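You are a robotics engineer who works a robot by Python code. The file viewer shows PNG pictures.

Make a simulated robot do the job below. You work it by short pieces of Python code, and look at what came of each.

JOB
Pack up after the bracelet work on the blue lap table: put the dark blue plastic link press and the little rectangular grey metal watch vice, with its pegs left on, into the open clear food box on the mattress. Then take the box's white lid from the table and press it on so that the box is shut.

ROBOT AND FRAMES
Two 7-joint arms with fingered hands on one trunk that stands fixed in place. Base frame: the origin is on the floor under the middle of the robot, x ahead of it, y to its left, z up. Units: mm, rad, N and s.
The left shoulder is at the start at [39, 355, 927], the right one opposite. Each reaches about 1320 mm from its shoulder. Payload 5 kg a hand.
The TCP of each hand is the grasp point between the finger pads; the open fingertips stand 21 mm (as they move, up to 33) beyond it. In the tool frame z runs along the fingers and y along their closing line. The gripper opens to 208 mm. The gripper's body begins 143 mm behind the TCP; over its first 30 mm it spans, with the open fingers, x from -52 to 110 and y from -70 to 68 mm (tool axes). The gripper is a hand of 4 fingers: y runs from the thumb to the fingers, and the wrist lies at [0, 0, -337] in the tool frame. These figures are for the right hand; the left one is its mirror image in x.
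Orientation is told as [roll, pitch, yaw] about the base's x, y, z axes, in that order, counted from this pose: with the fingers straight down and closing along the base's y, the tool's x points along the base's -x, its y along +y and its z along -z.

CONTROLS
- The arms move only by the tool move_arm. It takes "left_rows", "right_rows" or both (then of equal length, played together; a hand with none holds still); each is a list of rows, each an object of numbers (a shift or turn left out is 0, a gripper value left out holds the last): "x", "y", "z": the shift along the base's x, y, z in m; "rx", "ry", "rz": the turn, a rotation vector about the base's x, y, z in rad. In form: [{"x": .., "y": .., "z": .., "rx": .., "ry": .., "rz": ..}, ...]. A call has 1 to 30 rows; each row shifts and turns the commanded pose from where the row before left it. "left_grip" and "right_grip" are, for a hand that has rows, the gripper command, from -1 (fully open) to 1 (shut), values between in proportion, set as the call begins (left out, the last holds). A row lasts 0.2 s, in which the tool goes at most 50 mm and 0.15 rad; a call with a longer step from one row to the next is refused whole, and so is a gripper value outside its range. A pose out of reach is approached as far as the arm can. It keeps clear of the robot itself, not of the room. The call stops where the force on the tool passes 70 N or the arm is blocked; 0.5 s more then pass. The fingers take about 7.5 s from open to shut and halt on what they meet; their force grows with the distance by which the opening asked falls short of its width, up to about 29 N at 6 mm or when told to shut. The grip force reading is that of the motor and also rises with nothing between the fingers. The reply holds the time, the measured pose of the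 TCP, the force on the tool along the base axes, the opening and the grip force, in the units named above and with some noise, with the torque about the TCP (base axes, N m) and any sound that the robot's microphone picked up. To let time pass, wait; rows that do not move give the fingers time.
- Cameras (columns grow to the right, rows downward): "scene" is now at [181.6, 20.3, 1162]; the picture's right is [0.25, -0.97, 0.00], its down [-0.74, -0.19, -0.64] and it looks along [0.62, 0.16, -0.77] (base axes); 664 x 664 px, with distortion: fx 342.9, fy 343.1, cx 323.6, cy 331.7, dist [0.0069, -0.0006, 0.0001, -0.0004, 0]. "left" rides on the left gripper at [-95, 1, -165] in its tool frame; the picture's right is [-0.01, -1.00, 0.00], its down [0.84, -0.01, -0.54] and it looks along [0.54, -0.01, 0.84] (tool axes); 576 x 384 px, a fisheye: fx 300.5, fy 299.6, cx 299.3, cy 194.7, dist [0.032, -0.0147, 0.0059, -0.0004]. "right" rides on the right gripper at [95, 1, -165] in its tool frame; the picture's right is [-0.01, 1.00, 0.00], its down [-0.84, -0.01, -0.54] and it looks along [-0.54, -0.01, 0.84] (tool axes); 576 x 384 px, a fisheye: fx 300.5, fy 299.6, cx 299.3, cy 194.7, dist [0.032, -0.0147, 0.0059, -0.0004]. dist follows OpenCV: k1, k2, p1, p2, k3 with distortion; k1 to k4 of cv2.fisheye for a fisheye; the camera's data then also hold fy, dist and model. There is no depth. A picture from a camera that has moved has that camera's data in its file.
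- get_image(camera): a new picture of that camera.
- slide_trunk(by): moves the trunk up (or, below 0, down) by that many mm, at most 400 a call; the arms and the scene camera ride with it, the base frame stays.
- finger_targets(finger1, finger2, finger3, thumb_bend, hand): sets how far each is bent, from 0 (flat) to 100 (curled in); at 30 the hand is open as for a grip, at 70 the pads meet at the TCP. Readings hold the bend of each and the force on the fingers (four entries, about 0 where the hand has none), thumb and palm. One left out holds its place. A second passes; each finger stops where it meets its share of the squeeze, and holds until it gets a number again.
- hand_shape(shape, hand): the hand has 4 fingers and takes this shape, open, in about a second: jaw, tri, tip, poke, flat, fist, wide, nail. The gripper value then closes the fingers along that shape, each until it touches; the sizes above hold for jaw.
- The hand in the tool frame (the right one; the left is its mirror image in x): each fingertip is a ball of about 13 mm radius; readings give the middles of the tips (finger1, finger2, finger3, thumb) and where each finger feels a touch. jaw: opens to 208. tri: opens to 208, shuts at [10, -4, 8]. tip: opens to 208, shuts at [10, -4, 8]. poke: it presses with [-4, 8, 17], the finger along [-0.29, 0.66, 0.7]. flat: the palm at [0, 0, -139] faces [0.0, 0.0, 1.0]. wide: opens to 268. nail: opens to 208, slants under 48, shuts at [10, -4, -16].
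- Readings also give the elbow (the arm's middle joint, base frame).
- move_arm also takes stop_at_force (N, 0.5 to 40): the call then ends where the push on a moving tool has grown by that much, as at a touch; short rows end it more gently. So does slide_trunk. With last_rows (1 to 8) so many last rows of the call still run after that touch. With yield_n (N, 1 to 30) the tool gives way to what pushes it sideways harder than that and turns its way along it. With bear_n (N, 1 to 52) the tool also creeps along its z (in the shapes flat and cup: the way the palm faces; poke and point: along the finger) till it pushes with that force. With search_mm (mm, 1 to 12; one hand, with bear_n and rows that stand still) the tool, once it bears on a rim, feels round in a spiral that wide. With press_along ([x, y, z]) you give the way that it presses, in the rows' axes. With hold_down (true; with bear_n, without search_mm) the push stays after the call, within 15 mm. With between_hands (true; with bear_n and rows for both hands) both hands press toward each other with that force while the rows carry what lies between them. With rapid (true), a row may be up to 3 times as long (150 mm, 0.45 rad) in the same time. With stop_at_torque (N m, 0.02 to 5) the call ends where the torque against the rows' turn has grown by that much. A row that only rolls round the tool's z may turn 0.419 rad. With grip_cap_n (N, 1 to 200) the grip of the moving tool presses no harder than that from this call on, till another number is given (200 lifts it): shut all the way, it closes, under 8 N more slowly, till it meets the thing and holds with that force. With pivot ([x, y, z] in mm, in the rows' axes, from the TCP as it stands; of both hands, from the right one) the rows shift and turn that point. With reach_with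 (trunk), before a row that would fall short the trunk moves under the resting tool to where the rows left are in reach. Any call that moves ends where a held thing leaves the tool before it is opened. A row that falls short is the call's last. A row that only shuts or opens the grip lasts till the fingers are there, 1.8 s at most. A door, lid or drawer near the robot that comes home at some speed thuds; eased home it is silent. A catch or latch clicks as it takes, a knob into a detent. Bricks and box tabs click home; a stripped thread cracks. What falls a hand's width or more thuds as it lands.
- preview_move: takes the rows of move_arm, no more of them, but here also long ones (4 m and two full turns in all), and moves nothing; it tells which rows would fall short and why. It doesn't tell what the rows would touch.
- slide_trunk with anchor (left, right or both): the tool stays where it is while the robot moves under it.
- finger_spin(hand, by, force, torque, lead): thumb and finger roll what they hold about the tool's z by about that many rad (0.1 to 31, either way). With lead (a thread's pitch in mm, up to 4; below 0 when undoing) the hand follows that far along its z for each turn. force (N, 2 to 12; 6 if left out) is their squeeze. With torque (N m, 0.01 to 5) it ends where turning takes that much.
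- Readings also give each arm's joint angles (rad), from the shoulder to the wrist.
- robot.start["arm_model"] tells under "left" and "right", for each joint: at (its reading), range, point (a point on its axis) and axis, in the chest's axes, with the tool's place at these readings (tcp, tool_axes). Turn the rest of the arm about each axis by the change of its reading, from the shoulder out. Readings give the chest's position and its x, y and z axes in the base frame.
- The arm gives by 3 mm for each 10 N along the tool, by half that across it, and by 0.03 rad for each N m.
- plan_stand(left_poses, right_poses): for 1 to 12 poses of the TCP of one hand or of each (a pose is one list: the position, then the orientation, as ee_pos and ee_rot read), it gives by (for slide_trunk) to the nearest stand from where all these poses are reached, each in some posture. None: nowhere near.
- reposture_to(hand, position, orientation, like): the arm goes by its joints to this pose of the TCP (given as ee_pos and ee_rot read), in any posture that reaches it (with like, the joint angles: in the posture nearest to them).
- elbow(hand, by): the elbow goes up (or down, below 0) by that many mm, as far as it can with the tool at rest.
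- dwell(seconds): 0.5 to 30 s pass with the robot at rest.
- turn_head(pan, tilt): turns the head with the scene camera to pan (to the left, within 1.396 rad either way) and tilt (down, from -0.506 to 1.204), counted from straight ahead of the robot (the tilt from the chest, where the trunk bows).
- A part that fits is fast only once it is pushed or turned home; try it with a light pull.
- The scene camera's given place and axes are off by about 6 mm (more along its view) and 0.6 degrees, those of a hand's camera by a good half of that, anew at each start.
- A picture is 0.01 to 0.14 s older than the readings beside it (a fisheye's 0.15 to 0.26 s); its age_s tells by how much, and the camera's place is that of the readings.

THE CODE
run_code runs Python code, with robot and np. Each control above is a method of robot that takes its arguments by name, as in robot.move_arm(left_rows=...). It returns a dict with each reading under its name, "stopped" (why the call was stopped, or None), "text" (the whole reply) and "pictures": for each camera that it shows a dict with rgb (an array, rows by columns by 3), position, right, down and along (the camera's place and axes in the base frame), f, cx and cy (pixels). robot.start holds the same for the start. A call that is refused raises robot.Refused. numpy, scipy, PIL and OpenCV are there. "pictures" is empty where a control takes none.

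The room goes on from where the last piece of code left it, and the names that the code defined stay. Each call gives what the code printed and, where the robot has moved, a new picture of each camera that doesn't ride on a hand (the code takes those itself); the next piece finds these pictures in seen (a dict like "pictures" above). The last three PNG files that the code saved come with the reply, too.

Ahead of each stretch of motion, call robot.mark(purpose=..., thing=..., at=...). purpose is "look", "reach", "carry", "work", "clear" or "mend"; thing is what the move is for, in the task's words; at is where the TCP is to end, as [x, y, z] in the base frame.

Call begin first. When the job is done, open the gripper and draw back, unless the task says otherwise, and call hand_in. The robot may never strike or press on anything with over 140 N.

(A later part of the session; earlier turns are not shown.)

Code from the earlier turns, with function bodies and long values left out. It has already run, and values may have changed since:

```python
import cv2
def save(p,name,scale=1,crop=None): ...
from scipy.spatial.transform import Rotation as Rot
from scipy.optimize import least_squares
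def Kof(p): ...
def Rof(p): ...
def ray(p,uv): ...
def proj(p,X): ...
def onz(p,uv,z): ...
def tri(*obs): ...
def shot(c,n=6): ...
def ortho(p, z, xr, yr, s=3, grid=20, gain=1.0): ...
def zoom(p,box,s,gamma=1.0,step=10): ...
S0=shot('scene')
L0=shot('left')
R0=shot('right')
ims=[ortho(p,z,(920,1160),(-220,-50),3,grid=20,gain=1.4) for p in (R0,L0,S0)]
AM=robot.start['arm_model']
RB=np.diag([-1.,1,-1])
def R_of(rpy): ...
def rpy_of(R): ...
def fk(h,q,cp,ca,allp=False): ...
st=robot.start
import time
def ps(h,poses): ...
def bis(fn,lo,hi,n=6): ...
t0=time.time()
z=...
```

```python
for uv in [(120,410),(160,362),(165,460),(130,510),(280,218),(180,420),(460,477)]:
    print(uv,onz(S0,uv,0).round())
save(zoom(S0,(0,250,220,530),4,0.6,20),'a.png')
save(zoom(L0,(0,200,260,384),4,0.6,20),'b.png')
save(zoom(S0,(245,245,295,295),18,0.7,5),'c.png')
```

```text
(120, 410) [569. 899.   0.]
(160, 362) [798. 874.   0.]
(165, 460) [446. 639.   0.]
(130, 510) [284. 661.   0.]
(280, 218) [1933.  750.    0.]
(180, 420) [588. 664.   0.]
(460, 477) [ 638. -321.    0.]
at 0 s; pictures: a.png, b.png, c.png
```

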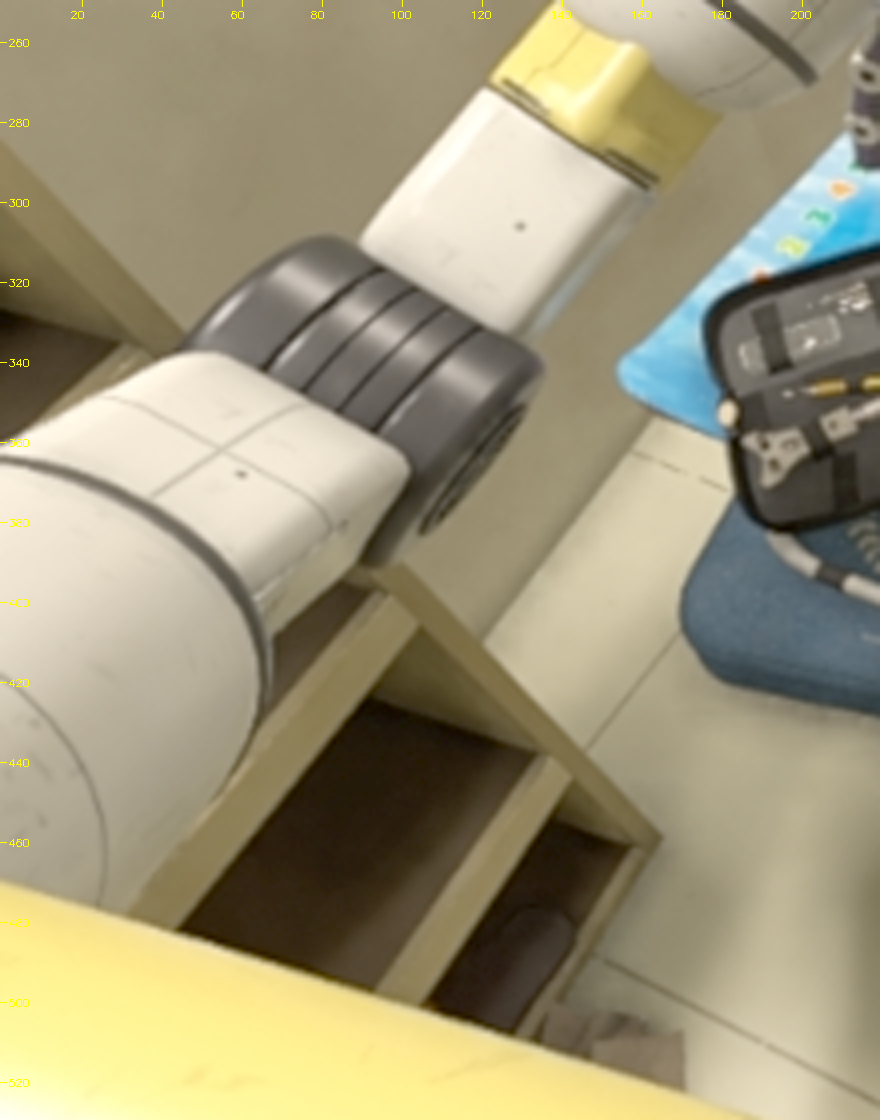

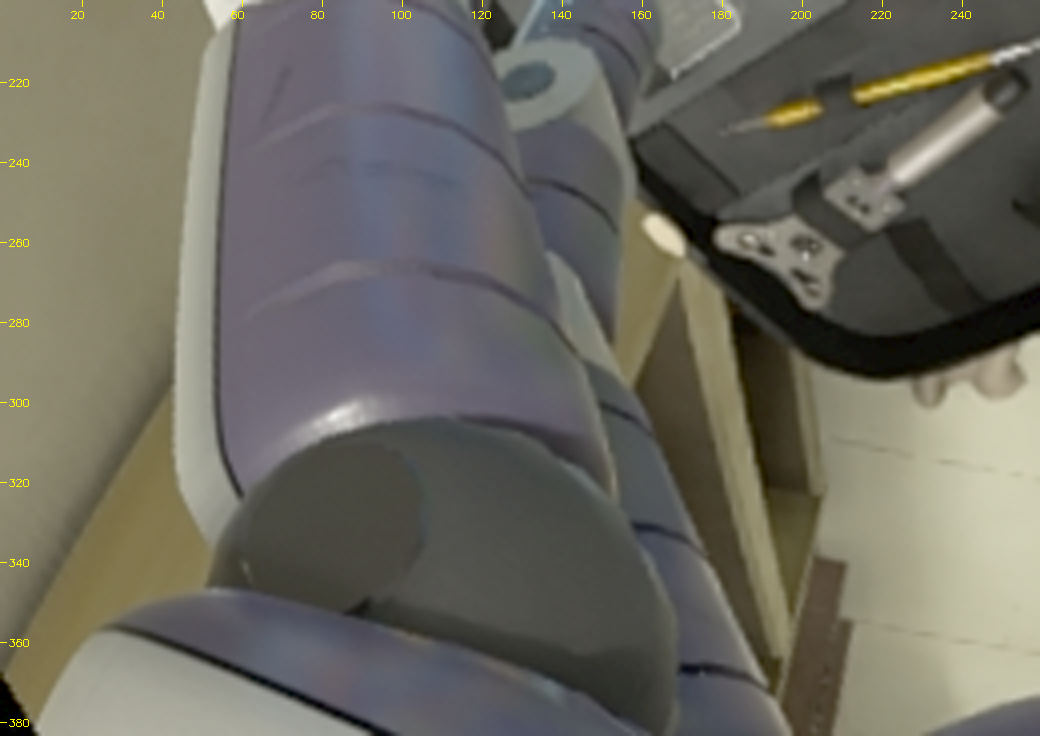

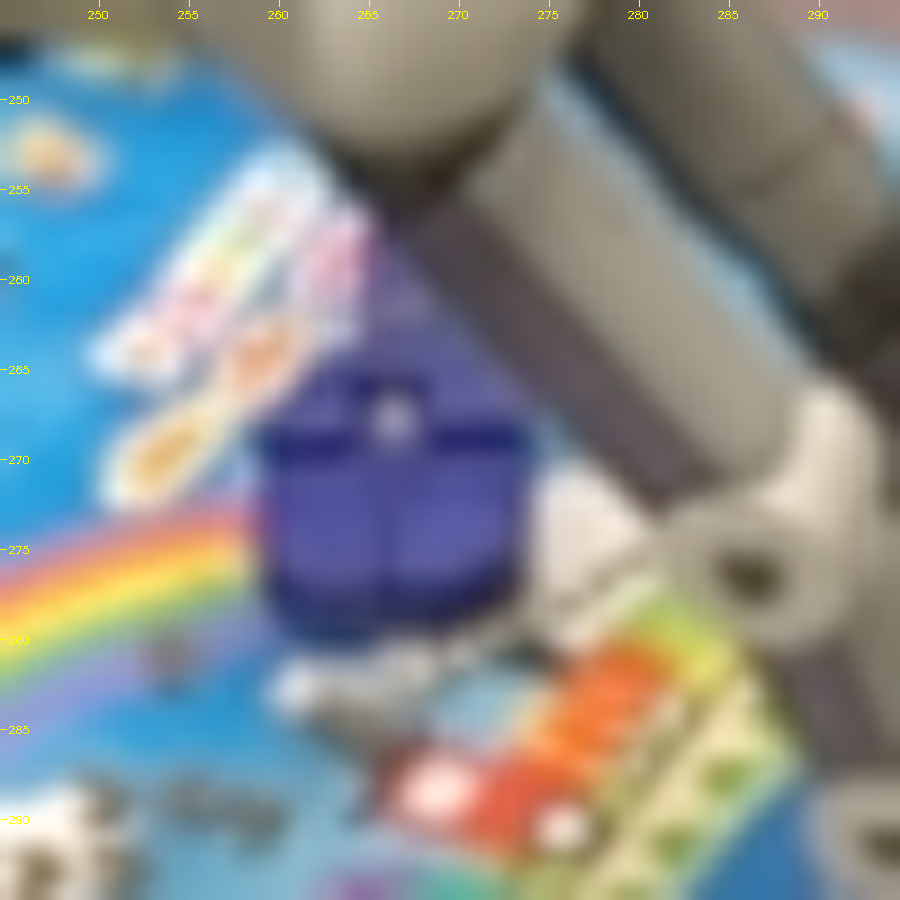

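```python
from scipy.interpolate import PchipInterpolator, CubicSpline
LAST=dict(robot.start)
def upd(r):
    for k,v in r.items():
        if k not in('pictures',): LAST[k]=v
    return r
def pose(h): return np.array(LAST[h+'_ee_pos'],float),R_of(LAST[h+'_ee_rot'])
def path(h,wps,v=40,w=0.12,n=None,start=None,ease=True):
    # wps: list of (pos,R); smooth curve through them
    P0_,R0_=start if start is not None else pose(h)
    Ps=[P0_]+[np.array(p,float) for p,_ in wps]
    rv=[np.zeros(3)]+[Rot.from_matrix(R@R0_.T).as_rotvec() for _,R in wps]
    d=[max(np.linalg.norm(Ps[i+1]-Ps[i])/v,np.linalg.norm(rv[i+1]-rv[i])/w,1e-3) for i in range(len(wps))]
    s=np.r_[0,np.cumsum(d)]
    f=PchipInterpolator(s,np.c_[Ps,rv])
    ss=np.linspace(0,s[-1],400);F=f(ss)
    dl=np.maximum(np.linalg.norm(np.diff(F[:,:3],axis=0),axis=1)/v,np.linalg.norm(np.diff(F[:,3:],axis=0),axis=1)/w)+1e-9
    L=np.r_[0,np.cumsum(dl)]
    if n is None: n=int(np.ceil(L[-1]+(2 if ease else 0)))
    wt=np.ones(n)
    if ease:
        wt=np.minimum(1,np.minimum(np.arange(1,n+1),np.arange(n,0,-1))/3.)
    u=np.r_[0,np.cumsum(wt)]/wt.sum()*L[-1]
    G=f(np.interp(u,L,ss));rows=[];poses=[]
    for i in range(n):
        dp=(G[i+1,:3]-G[i,:3])/1000
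        dr=(Rot.from_rotvec(G[i+1,3:])*Rot.from_rotvec(G[i,3:]).inv()).as_rotvec()
        rows.append(dict(zip(['x','y','z','rx','ry','rz'],map(float,np.r_[dp,dr]))))
        poses.append((G[i+1,:3],Rot.from_rotvec(G[i+1,3:]).as_matrix()@R0_))
    path.poses=poses
    return rows
def g_of(w): return float(np.clip(1-2*w/208.,-1,1))
def tips(h):
    P,R=pose(h); return (np.array(LAST[h+'_fingertips'])@R.T+P).round(1)
def show(r,h='left'):
    upd(r)
    o='right' if h=='left' else 'left'
    print('\n'.join(l for l in r['text'].split('\n') if h=='both' or not l.startswith(o+'_')))
    print('stopped:',r['stopped'])
rows=path('left',[((1030,440,480),R_of([0,-0.42,0.38]))])
print(len(rows));print(robot.preview_move(left_rows=rows)['text'])
```

```text
7
every row is in reach
left fingertips at the last pose, as now bent (base frame): [[1014.0, 560.0, 485.0], [965.0, 540.0, 461.0], [1052.0, 323.0, 461.0], [1101.0, 342.0, 484.0]]
at 0 s; pictures: scene
```

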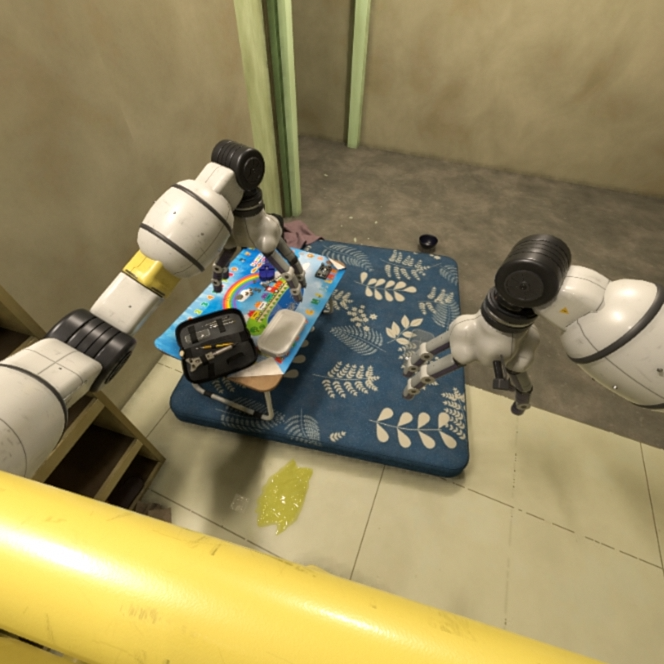

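```python
robot.mark(purpose='reach',thing='dark blue plastic link press',at=[1030,440,480])
r=robot.move_arm(left_rows=rows);show(r)
L1=shot('left');S1=shot('scene')
save(L1,'l.png',2)
save(zoom(S1,(235,225,355,305),8,0.8),'a.png')
```

```text
t: 1.8
left_ee_pos: [1029.6, 438.2, 480.0]
left_ee_rot: [0.004, -0.411, 0.383]
left_contact_force: [0.0, -1.4, 0.4]
left_moment: [0.08, -0.02, 0.0]
left_gripper_width: 207.9
left_gripper_force: 0.0
left_shape: jaw
left_bend: [30.0, 30.0, 30.0, 30.0]
left_finger forces: [0.0, 0.0, 0.1, 0.0, 0.0, 0.0]
left_fingertips: [[-29.2, 117.0, 7.9], [28.7, 117.4, 8.2], [28.4, -117.2, 8.1], [-29.3, -117.4, 8.3]]
left_joint angles: [1.061, 0.347, -0.588, 1.087, 0.436, -1.539, 2.244]
left_elbow: [461.5, 508.2, 683.4]
left joints allow a turn about the tool's z of: [5.585, -1.396]
trunk travel left (down, up): [-307.0, 314.0]
chest position: [18.4, -0.4, 928.1]
chest axes: [[0.9972, 0.0, -0.0752], [0.0, 1.0, -0.0001], [0.0752, 0.0001, 0.9972]]
head pan, tilt: [0.253, 0.874]
stopped: None
at 2 s; pictures: scene, l.png, a.png
```

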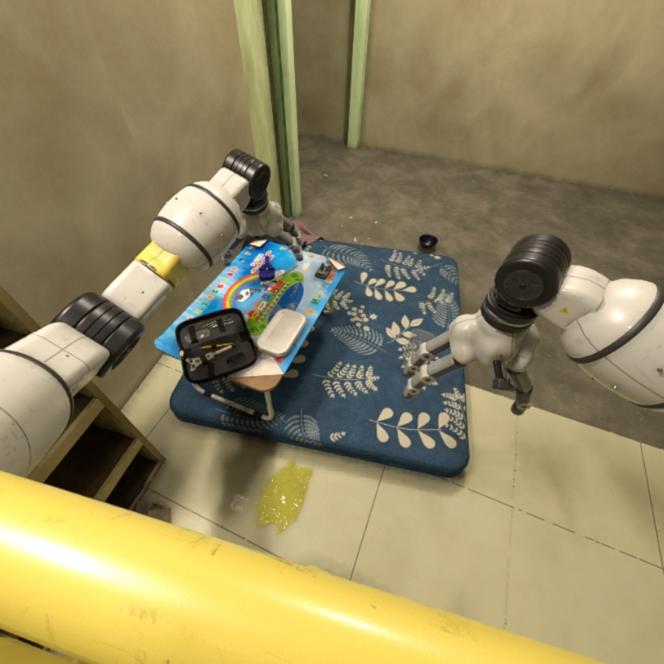

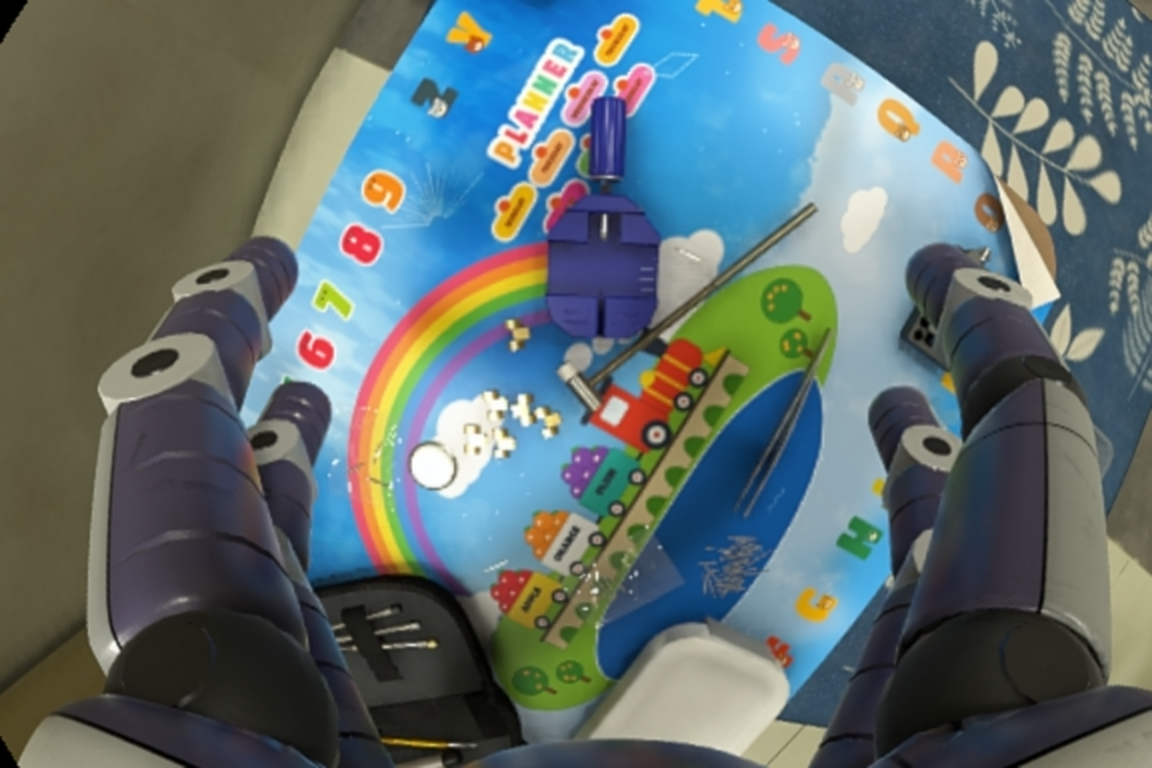

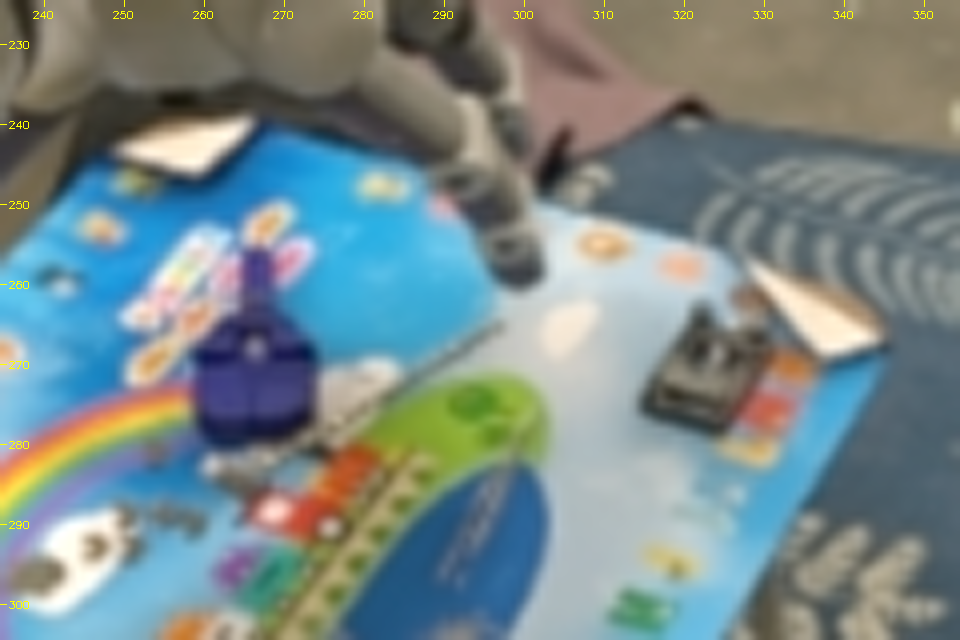

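```python
def gray_patch(p,X,half,res):
    g=np.arange(-half,half+1)*res
    A,B=np.meshgrid(g,g,indexing='ij')
    uv=proj(p,np.c_[X[0]+A.ravel(),X[1]+B.ravel(),np.full(A.size,X[2])]).astype(np.float32)
    H,W=p['rgb'].shape[:2]
    if uv[:,0].min()<1 or uv[:,1].min()<1 or uv[:,0].max()>W-2 or uv[:,1].max()>H-2: return None
    return cv2.remap(p['rgb'],uv[:,0].reshape(A.shape),uv[:,1].reshape(A.shape),cv2.INTER_LINEAR).astype(np.float32)
def match(pa,pb,X,half=18,search=16,res=1.0,thr=0.85,blur=0):
    a=gray_patch(pa,X,half,res);b=gray_patch(pb,X,half+search,res)
    if a is None or b is None: return None
    if blur: a=cv2.GaussianBlur(a,(0,0),blur)
    g=a.mean(2);gx,gy=np.gradient(cv2.GaussianBlur(g,(0,0),1));ev=np.linalg.eigvalsh([[ (gx*gx).mean(),(gx*gy).mean()],[(gx*gy).mean(),(gy*gy).mean()]])
    if ev[0]<5: return None
    m=cv2.matchTemplate(b,a,cv2.TM_CCOEFF_NORMED);i,j=np.unravel_index(m.argmax(),m.shape)
    if m[i,j]<thr or min(i,j)==0 or max(i,j)==m.shape[0]-1: return None
    di=(m[i-1,j]-m[i+1,j])/(2*(m[i-1,j]-2*m[i,j]+m[i+1,j]));dj=(m[i,j-1]-m[i,j+1])/(2*(m[i,j-1]-2*m[i,j]+m[i,j+1]))
    return proj(pb,[X[0]+(i+di-search)*res,X[1]+(j+dj-search)*res,X[2]])
CAL={'scene':np.zeros(6),'left':np.zeros(6),'right':np.zeros(6)}
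def corr(p,c=None):
    c=CAL[p['cam']] if c is None else c
    q=dict(p);R=Rof(p);q['position']=p['position']+R@c[:3];R2=R@Rot.from_rotvec(c[3:]).as_matrix()
    q['right'],q['down'],q['along']=R2.T;return q
for p,c in [(S0,'scene'),(S1,'scene'),(L0,'left'),(L1,'left'),(R0,'right')]: p['cam']=c
_shot=shot
def shot(c,n=6):
    p=_shot(c,n);p['cam']=c
    if c!='scene': p['tcp']=pose(c);p['tips']=np.array(LAST[c+'_fingertips'])
    return p
OBS=[]
def add(pa,pb,plane,xr,yr,step,**kw):
    n=0
    for x in np.arange(*xr,step):
        for y in np.arange(*yr,step):
            X=[x,y,ZP[plane]];ub=match(pa,pb,X,**kw)
            if ub is not None: OBS.append((pa,proj(pa,X),pb,ub,plane));n+=1
    return n
ZP=[355,80]
print(add(L1,L0,0,(760,1000),(220,620),20),add(L1,S1,0,(760,1220),(220,620),25,blur=1.8,search=20),add(L0,S1,0,(760,1000),(220,620),25,blur=1.8,search=20),
 add(R0,S1,1,(640,1300),(-330,250),40,res=2.),add(R0,L0,1,(640,1300),(-330,250),20,res=1.5),add(L1,S1,1,(1000,1600),(-330,350),40,res=2.,blur=1))
def bundle(verbose=True):
    groups={}
    for o in OBS: groups.setdefault((id(o[0]),id(o[2]),o[4]),[]).append(o)
    G=[(g[0][0],np.array([o[1] for o in g]),g[0][2],np.array([o[3] for o in g]),g[0][4]) for g in groups.values()]
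    views={}
    for g in G:
        for p in (g[0],g[2]): views.setdefault(id(p),len(views))
    names=['scene','left','right']
    def cam(p,x):
        i=names.index(p['cam']);k=20+6*views[id(p)]
        return corr(p,x[6*i:6*i+6]+x[k:k+6])
    def res(x,parts=False):
        out=[]
        for pa,ua,pb,ub,pl in G:
            X=onz(cam(pa,x),ua,x[18+pl]);e=(proj(cam(pb,x),X)-ub).ravel()/0.4
            out.append(e if parts else np.sign(e)*np.sqrt(4*np.log1p(e*e/4)))
        if parts: return out
        out.append(x[:6]/np.array([4,4,6,.007,.007,.007]));out.append(x[6:12]/np.array([2.2,2.2,3.3,.004,.004,.004]));out.append(x[12:18]/np.array([2.2,2.2,3.3,.004,.004,.004]))
        out.append((x[20:].reshape(-1,6)/np.array([.5,.5,.5,.001,.001,.001])).ravel())
        return np.concatenate(out)
    x0=np.r_[np.zeros(18),ZP,np.zeros(6*len(views))]
    s=least_squares(res,x0,x_scale=np.r_[np.tile([1,1,1,.002,.002,.002],3),1,1,np.tile([1,1,1,.002,.002,.002],len(views))])
    sd=np.sqrt(np.diag(np.linalg.inv(s.jac.T@s.jac)))
    for i,n in enumerate(names):
        CAL[n]=s.x[6*i:6*i+6];print(n,CAL[n].round(4),sd[6*i:6*i+6].round(4))
    ZP[:]=s.x[18:20];print('planes',s.x[18:20],sd[18:20]);print([round(float(np.median(np.abs(e))*.4),2) for e in res(s.x,True)])
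np.set_printoptions(suppress=True,linewidth=150)
bundle()
save(ortho(corr(L1),ZP[0]+15,(980,1160),(360,540),5,grid=10,gain=1.3),'a.png')
save(zoom(L1,(255,35,355,215),6,0.7),'b.png')
```

```text
38 20 25 146 125 0
scene [  4.0298  -1.3214 -18.4886   0.0075  -0.0008  -0.0078] [2.3511 2.3389 2.8875 0.002  0.0021 0.0019]
left [ -9.2721  -2.4955 -10.6698  -0.0055  -0.0015   0.0048] [1.6833 1.4097 1.5624 0.0016 0.0014 0.0018]
right [-1.2545  3.4828 -4.5439 -0.0069  0.0053  0.0023] [1.8871 1.7733 1.8047 0.0017 0.0019 0.0018]
planes [357.2672099   83.05967022] [2.19794115 3.03130686]
[0.78, 0.41, 0.21, 0.07, 0.06]
at 2 s; pictures: a.png, b.png
```

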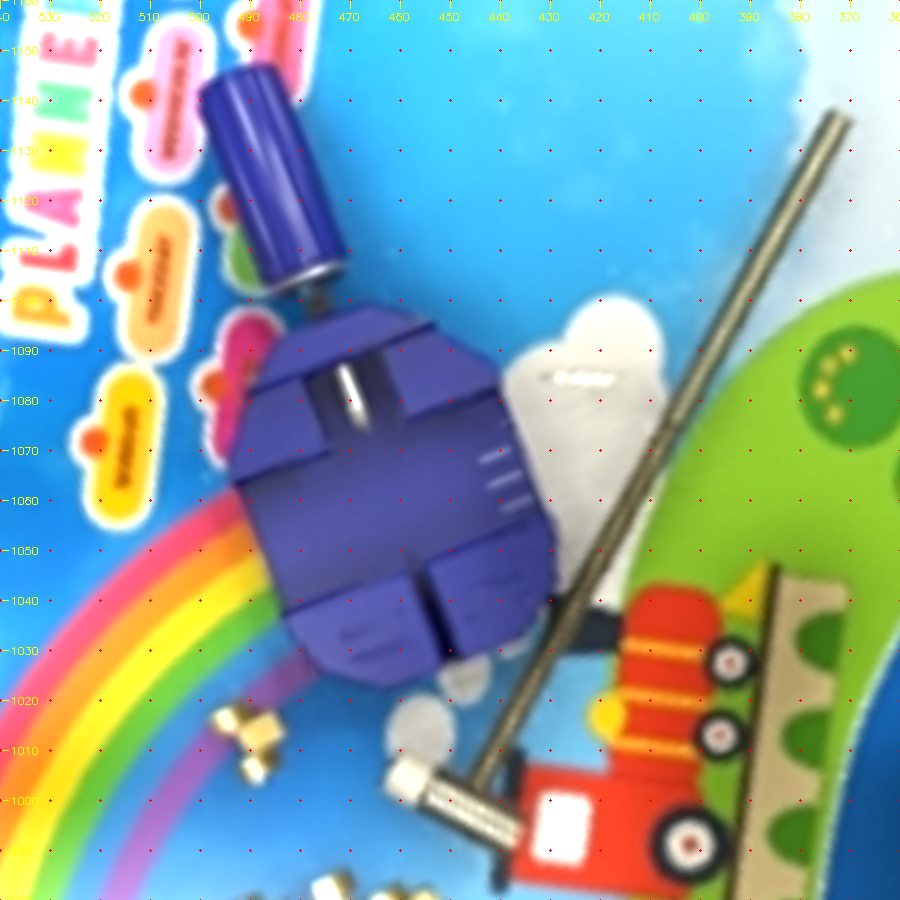

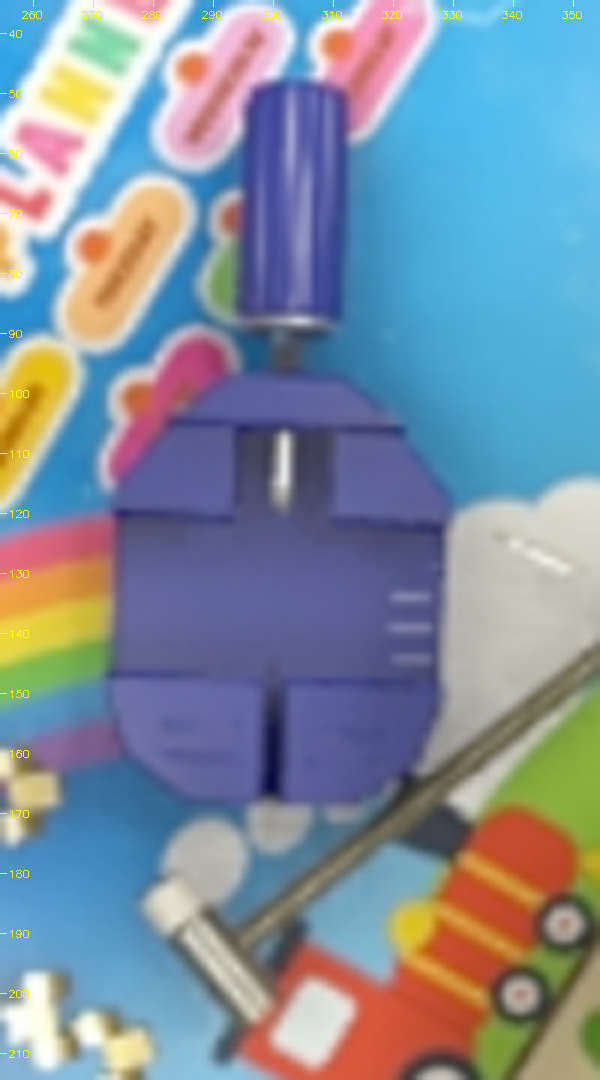

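```python
a=robot.get_image(camera='left')['pictures']['left']
r=robot.dwell(seconds=0.5);show(r)
L1b=shot('left')
for p in (L1,a,L1b): print({k:np.round(p[k],4) for k in ['position','along','down','age_s']})
for p in (a,L1b):
    print(cv2.phaseCorrelate(L1['rgb'][20:280,180:420].mean(2),p['rgb'][20:280,180:420].mean(2)))
```

```text
t: 2.3
left_ee_pos: [1029.8, 438.0, 480.3]
left_ee_rot: [0.001, -0.422, 0.382]
left_contact_force: [0.5, 0.1, 0.2]
left_mean force: [-0.15, 0.0, 0.08]
left_moment: [-0.04, 0.01, 0.02]
left_gripper_width: 207.9
left_gripper_force: 0.0
left_shape: jaw
left_bend: [30.0, 30.0, 30.0, 30.0]
left_finger forces: [0.0, 0.0, 0.0, 0.1, 0.1, 0.0]
left_fingertips: [[-29.2, 117.0, 7.9], [28.7, 117.4, 8.2], [28.4, -117.2, 8.1], [-29.3, -117.4, 8.3]]
left_joint angles: [1.054, 0.351, -0.588, 1.101, 0.431, -1.534, 2.246]
left_elbow: [458.4, 512.9, 682.0]
trunk travel left (down, up): [-307.0, 314.0]
chest position: [18.3, -0.4, 928.1]
chest axes: [[0.9972, 0.0, -0.0752], [0.0, 1.0, 0.0], [0.0752, 0.0, 0.9972]]
head pan, tilt: [0.253, 0.874]
stopped: None
{'position': array([1048.3,  448.8,  670.9]), 'along': array([-0.1443, -0.0625, -0.9875]), 'down': array([-0.9101, -0.3835,  0.1573]), 'age_s': np.float64(0.254)}
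{'position': array([1048.3,  448.8,  670.9]), 'along': array([-0.1443, -0.0625, -0.9875]), 'down': array([-0.9101, -0.3835,  0.1573]), 'age_s': np.float64(0.254)}
{'position': array([1046.6,  447.2,  670.1]), 'along': array([-0.1334, -0.0604, -0.9893]), 'down': array([-0.913 , -0.3809,  0.1464]), 'age_s': np.float64(0.232)}
((-0.0019205107094677487, 0.004854873567552431), 0.9973012906804067)
((-0.838965482393192, 11.944073990967667), 0.8440116532890699)
at 2 s; pictures: scene
```

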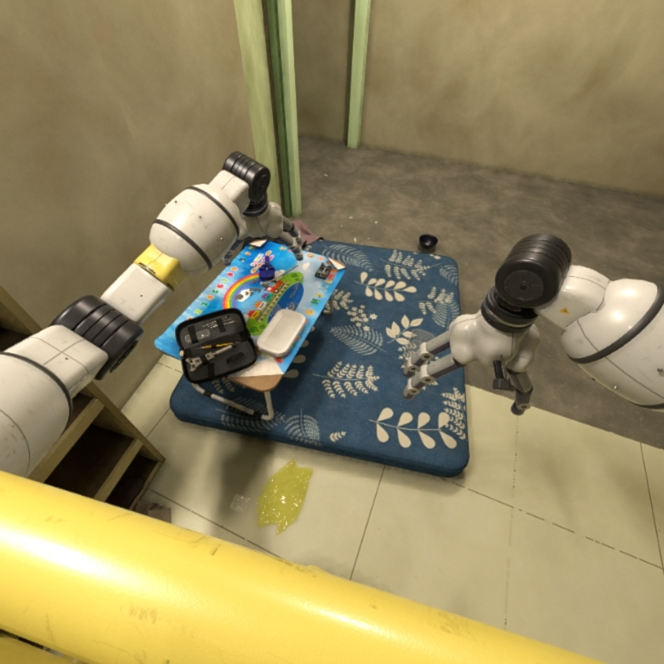

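```python
L1old=L1;L1=L1b;S1=shot('scene')
OBS=[];ZP[:]=[355,80]
print(add(L1,L0,0,(760,1000),(220,620),20),add(L1,S1,0,(760,1220),(220,620),25,blur=1.8,search=20),add(L0,S1,0,(760,1000),(220,620),25,blur=1.8,search=20),
 add(R0,S1,1,(640,1300),(-330,250),40,res=2.),add(R0,L0,1,(640,1300),(-330,250),20,res=1.5),add(L1,S1,1,(1000,1600),(-330,350),30,res=2.,blur=1))
bundle()
save(ortho(corr(L1),ZP[0]+15,(990,1180),(360,540),5,grid=10,gain=1.3),'a.png')
save(zoom(L1,(255,45,355,225),6,0.7),'b.png')
save(zoom(S1,(245,245,295,295),18,0.7,5),'c.png')
```

```text
49 43 28 146 125 81
scene [ 0.6379 -1.4222 -4.8405  0.0024  0.0066 -0.0052] [2.1017 1.9664 2.7238 0.0015 0.0019 0.0018]
left [-1.5232 -1.3531  0.0517 -0.0021 -0.0017  0.004 ] [1.6138 1.3425 1.5119 0.0013 0.0013 0.0018]
right [-0.4357  1.2798 -0.4394 -0.0028  0.0008  0.0047] [1.8578 1.7518 1.6821 0.0015 0.0018 0.0018]
planes [355.06924846  83.11984146] [2.11127104 2.86988235]
[0.36, 0.14, 0.16, 0.07, 0.07, 0.08]
at 2 s; pictures: a.png, b.png, c.png
```

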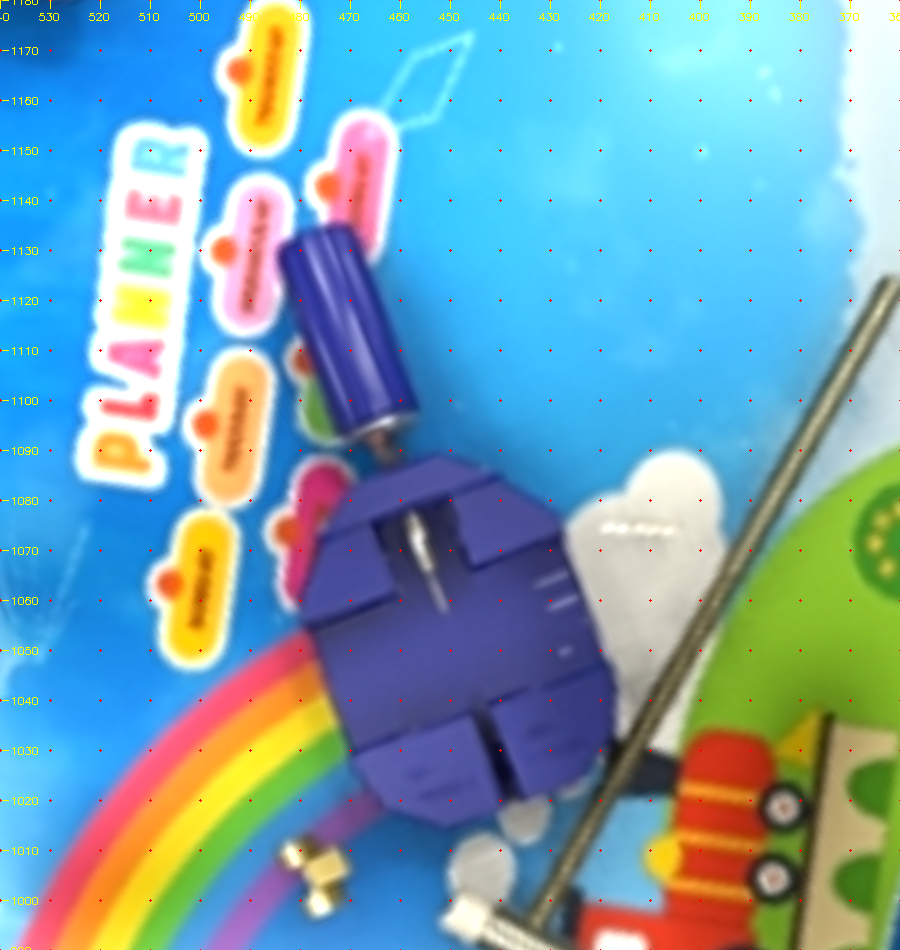

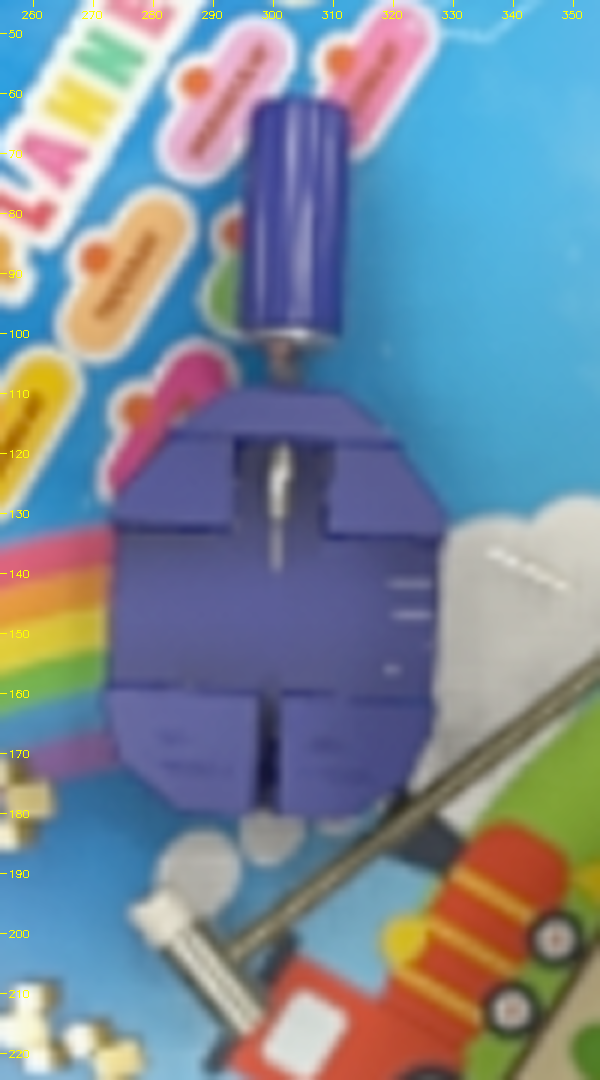

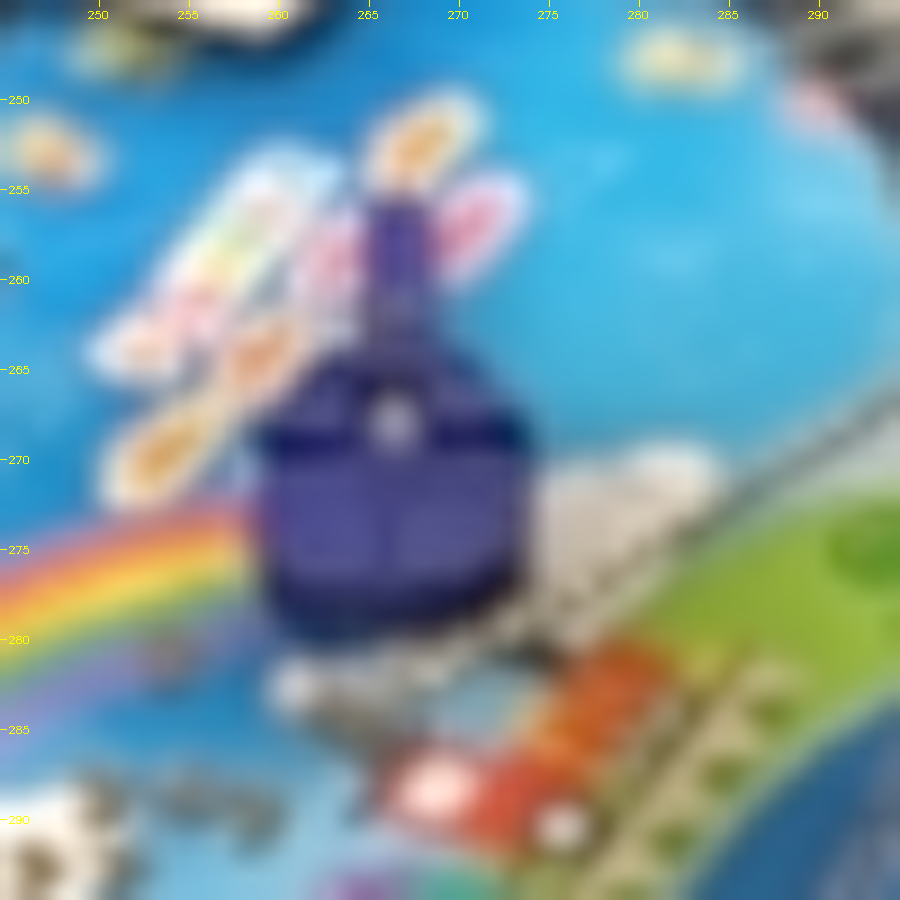

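```python
cS,cL,cR,cL0=corr(S1),corr(L1),corr(R0),corr(L0)
print('pin',tri((cS,(266.4,267.8)),(cL,(301.2,125))))
print('handle end top',tri((cS,(266.6,255.6)),(cL,(304.5,61))))
print('near top edge',tri((cS,(266,277)),(cL,(298.7,180))))
print('far block near edge L',tri((cS,(259,268.2)),(cL,(273,131.5))),tri((cS,(274,268)),(cL,(329,133.5))))
print('far top edge',tri((cS,(266.5,263.3)),(cL,(302,109.3))),tri((cS,(266.5,265.2)),(cL,(301.5,117.3))))
z=140
ims=[ortho(p,z,(920,1160),(-220,-50),3,grid=20,gain=1.4) for p in (cR,cL0,cS)]
save(np.hstack(ims),'c.png')
z=85
ims=[ortho(p,z,(920,1160),(-220,-50),3,grid=20,gain=1.4) for p in (cR,cL0,cS)]
save(np.hstack(ims),'b.png')
save(np.hstack([zoom(S1,(305,253,340,288),18,0.7,5),zoom(L1,(430,115,520,205),7,0.7,10)]),'a.png')
```

```text
pin (array([1071.7,  456.2,  366. ]), [[0.0, -0.0], [-0.1, 0.0]])
handle end top (array([1133.7,  478.3,  369.8]), [[0.0, -0.0], [-0.1, 0.0]])
near top edge (array([1019.6,  437.5,  370.5]), [[0.0, -0.0], [-0.2, 0.0]])
far block near edge L (array([1055.2,  478.4,  372.5]), [[-0.3, 0.0], [1.0, -0.0]]) (array([1074.2,  427.6,  369.4]), [[0.1, -0.0], [-0.4, 0.0]])
far top edge (array([1086. ,  460.8,  374.3]), [[-0.1, 0.0], [0.4, -0.0]]) (array([1078.7,  458.3,  371.8]), [[-0.1, 0.0], [0.4, -0.0]])
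at 2 s; pictures: c.png, b.png, a.png
```

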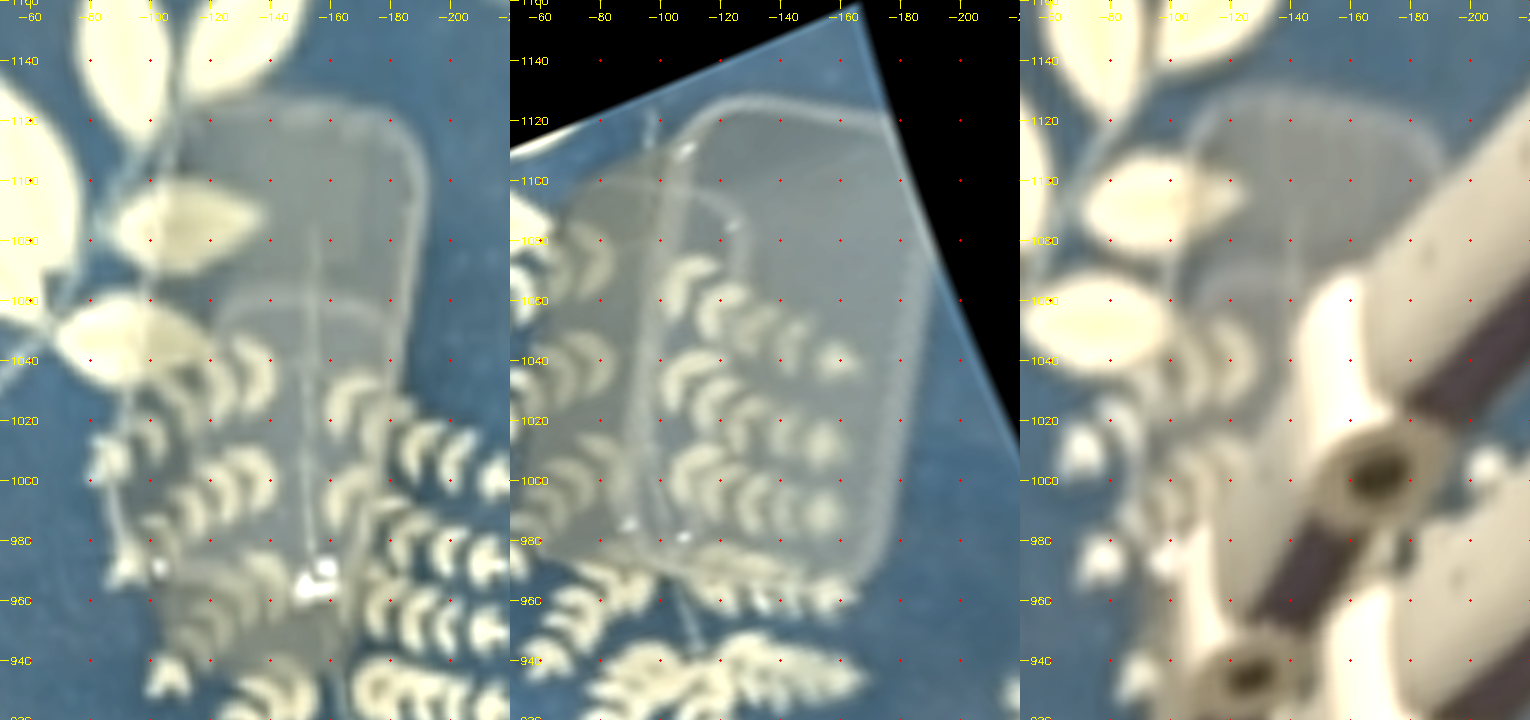

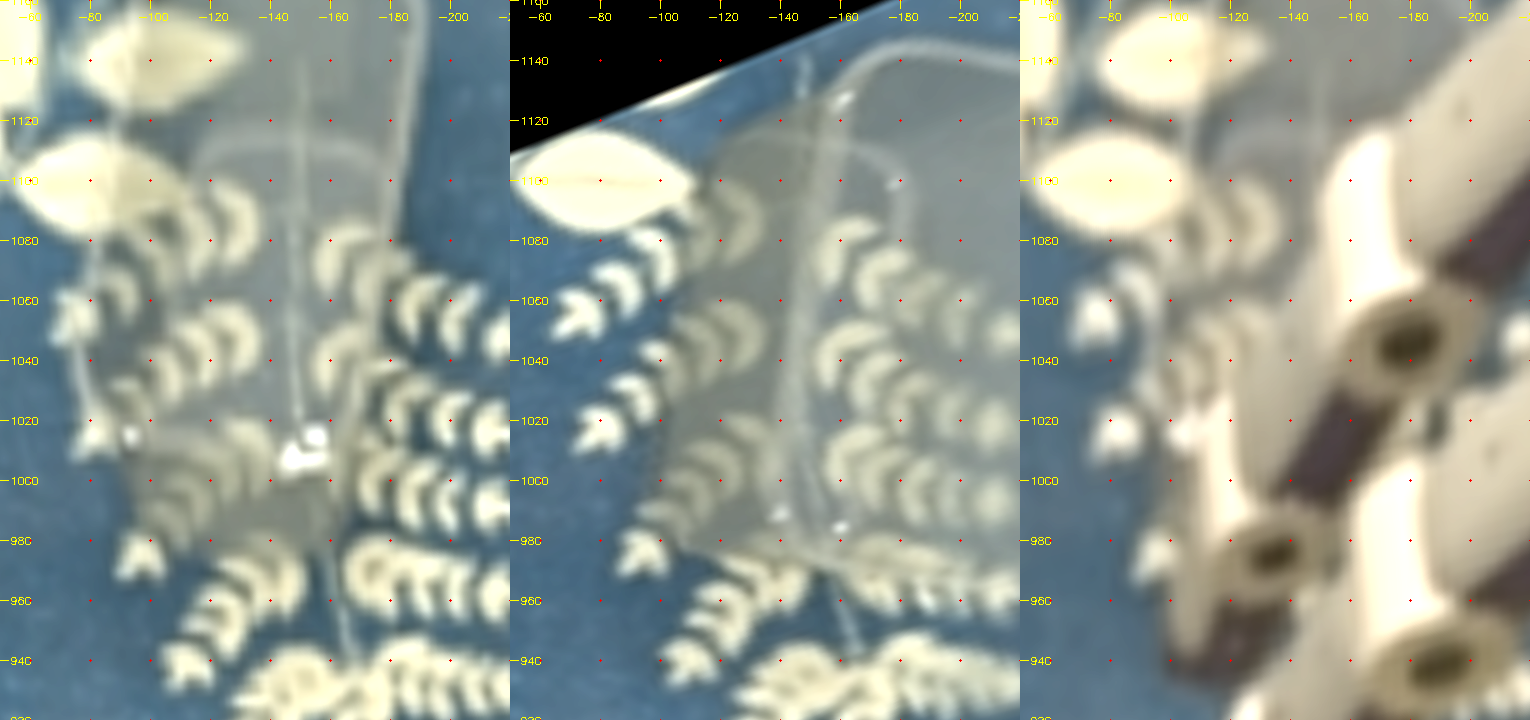

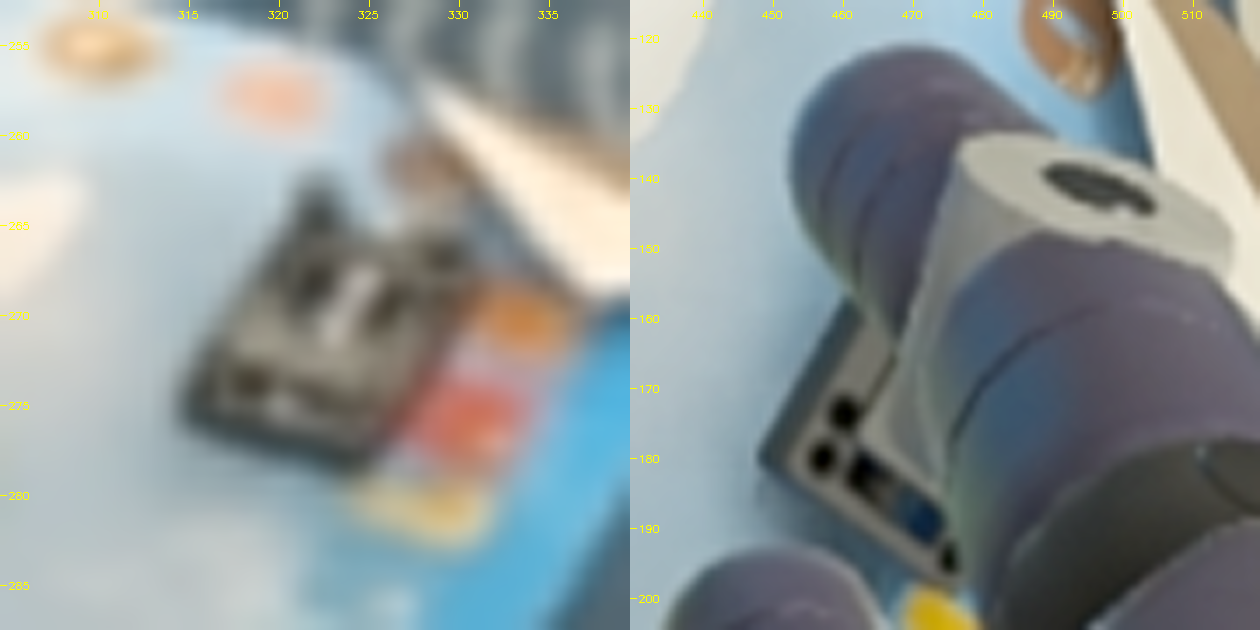

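```python
def lean(az,th,yaw):
    # tool closing axis from yaw, fingers leaned by th toward azimuth az
    ax=np.array([np.sin(az),-np.cos(az),0])
    return Rot.from_rotvec(ax*th).as_matrix()@R_of([0,0,yaw])
def P6(P,R): return list(P)+list(rpy_of(R))
for th in [0,0.05,0.1,0.15,0.2,0.25,0.3,0.4]:
    az=np.pi/2-0.12
    print(th,ps('right',[P6((793,298,385),lean(az,th,az))]),ps('right',[P6((793,298,385),lean(az,th,az-np.pi))]),ps('right',[P6((1045,-138,155),lean(az,th,az))]))
def tipz(y): return 20-(118.7-np.sqrt(118.7**2-(abs(y)-65)**2))
yawp=0.334;dp=np.array([np.cos(yawp),np.sin(yawp),0])
pinch=np.array([1019.6,437.3,369])+dp*90
for th in [0.4,0.45,0.5,0.55]:
    R=R_of([0,-th,yawp]);T=pinch-R@np.array([28.6,0,tipz(21.5)])
    print(th,T,ps('left',[P6(T,R)]),robot.preview_move(left_rows=path('left',[(T,R)]))['text'])
```

```text
0 None None None
0.05 None None None
0.1 None None None
0.15 None None -300.0
0.2 None None -300.0
0.25 -300.0 -300.0 -300.0
0.3 -300.0 -300.0 -300.0
0.4 -300.0 -300.0 -300.0
0.4 [1125.19323195  473.94088489  390.95248211] -300.0 left hand would fall short: row 6 (row 6: the arm is stretched; short by 10.0 mm and 0.0 rad; the last pose is in reach with the trunk moved by -50.0 mm; with reach_with the robot looks for a place from which the rows are in reach)
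left fingertips at the last pose, as now bent (base frame): [[1115.0, 596.0, 395.0], [1065.0, 579.0, 372.0], [1141.0, 358.0, 372.0], [1192.0, 375.0, 394.0]]
0.45 [1124.13099301  473.57228764  392.01308305] -300.0 every row is in reach
left fingertips at the last pose, as now bent (base frame): [[1114.0, 596.0, 397.0], [1065.0, 579.0, 372.0], [1141.0, 358.0, 372.0], [1191.0, 375.0, 397.0]]
0.5 [1123.02000293  473.18677373  393.01616326] -300.0 every row is in reach
left fingertips at the last pose, as now bent (base frame): [[1113.0, 595.0, 400.0], [1065.0, 579.0, 372.0], [1141.0, 357.0, 372.0], [1189.0, 374.0, 399.0]]
0.55 [1121.86303861  472.78530675  393.95921558] -300.0 every row is in reach
left fingertips at the last pose, as now bent (base frame): [[1111.0, 595.0, 402.0], [1064.0, 579.0, 372.0], [1141.0, 357.0, 371.0], [1188.0, 374.0, 402.0]]
at 2 s; pictures: scene
```

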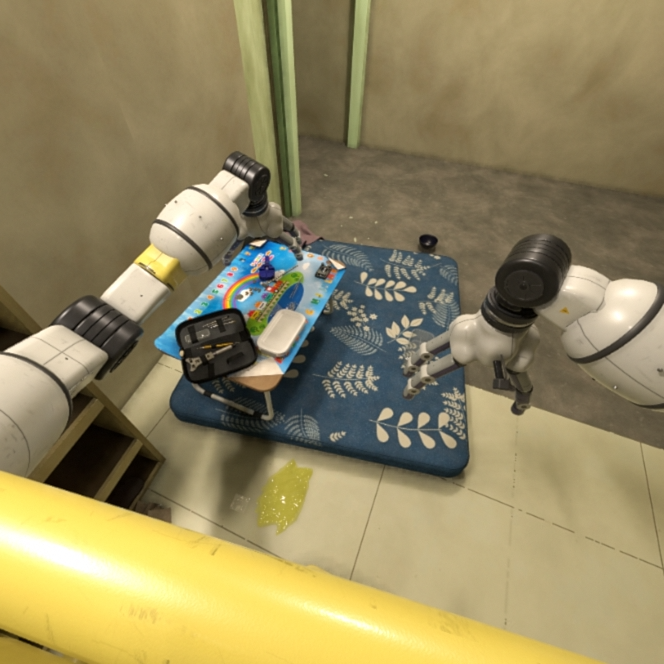

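```python
Z=[{'x':0.0}]
Rp=R_of([0,-0.5,yawp]);Tp=pinch-Rp@np.array([28.6,0,tipz(21.5)])
robot.mark(purpose='reach',thing='dark blue plastic link press',at=Tp.round().tolist())
rows=path('left',[(Tp+[0,0,30],Rp)],n=26)
r=robot.move_arm(left_rows=rows+Z*3,left_grip=g_of(44));show(r)
print(tips('left'))
L2=shot('left');save(L2,'l.png',2)
```

```text
t: 8.3
left_ee_pos: [1123.3, 474.7, 422.9]
left_ee_rot: [-0.002, -0.5, 0.336]
left_contact_force: [-0.5, -0.7, 0.3]
left_mean force: [0.36, 0.01, 0.1]
left_moment: [-0.01, 0.01, 0.01]
left_gripper_width: 43.1
left_gripper_force: 0.0
left_shape: jaw
left_bend: [62.0, 62.0, 62.0, 62.0]
left_finger forces: [0.1, 0.0, 0.0, 0.0, 0.0, 0.0]
left_fingertips: [[-29.6, 34.9, 9.3], [28.3, 35.1, 8.7], [29.0, -35.3, 8.9], [-29.3, -34.8, 7.7]]
left_joint angles: [1.183, 0.239, -0.59, 0.607, 0.398, -1.161, 2.065]
left_elbow: [500.3, 455.5, 728.6]
left joints allow a turn about the tool's z of: [5.236, -1.047]
trunk travel left (down, up): [-307.0, 314.0]
chest position: [18.3, -0.4, 928.1]
chest axes: [[0.9972, 0.0, -0.0752], [0.0, 1.0, 0.0], [0.0752, 0.0, 0.9972]]
head pan, tilt: [0.253, 0.874]
stopped: None
[[1140.6  517.7  428.9]
 [1092.3  501.   401.6]
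 [1114.9  434.4  401.2]
 [1162.5  451.5  430.3]]
at 8 s; pictures: scene, l.png
```

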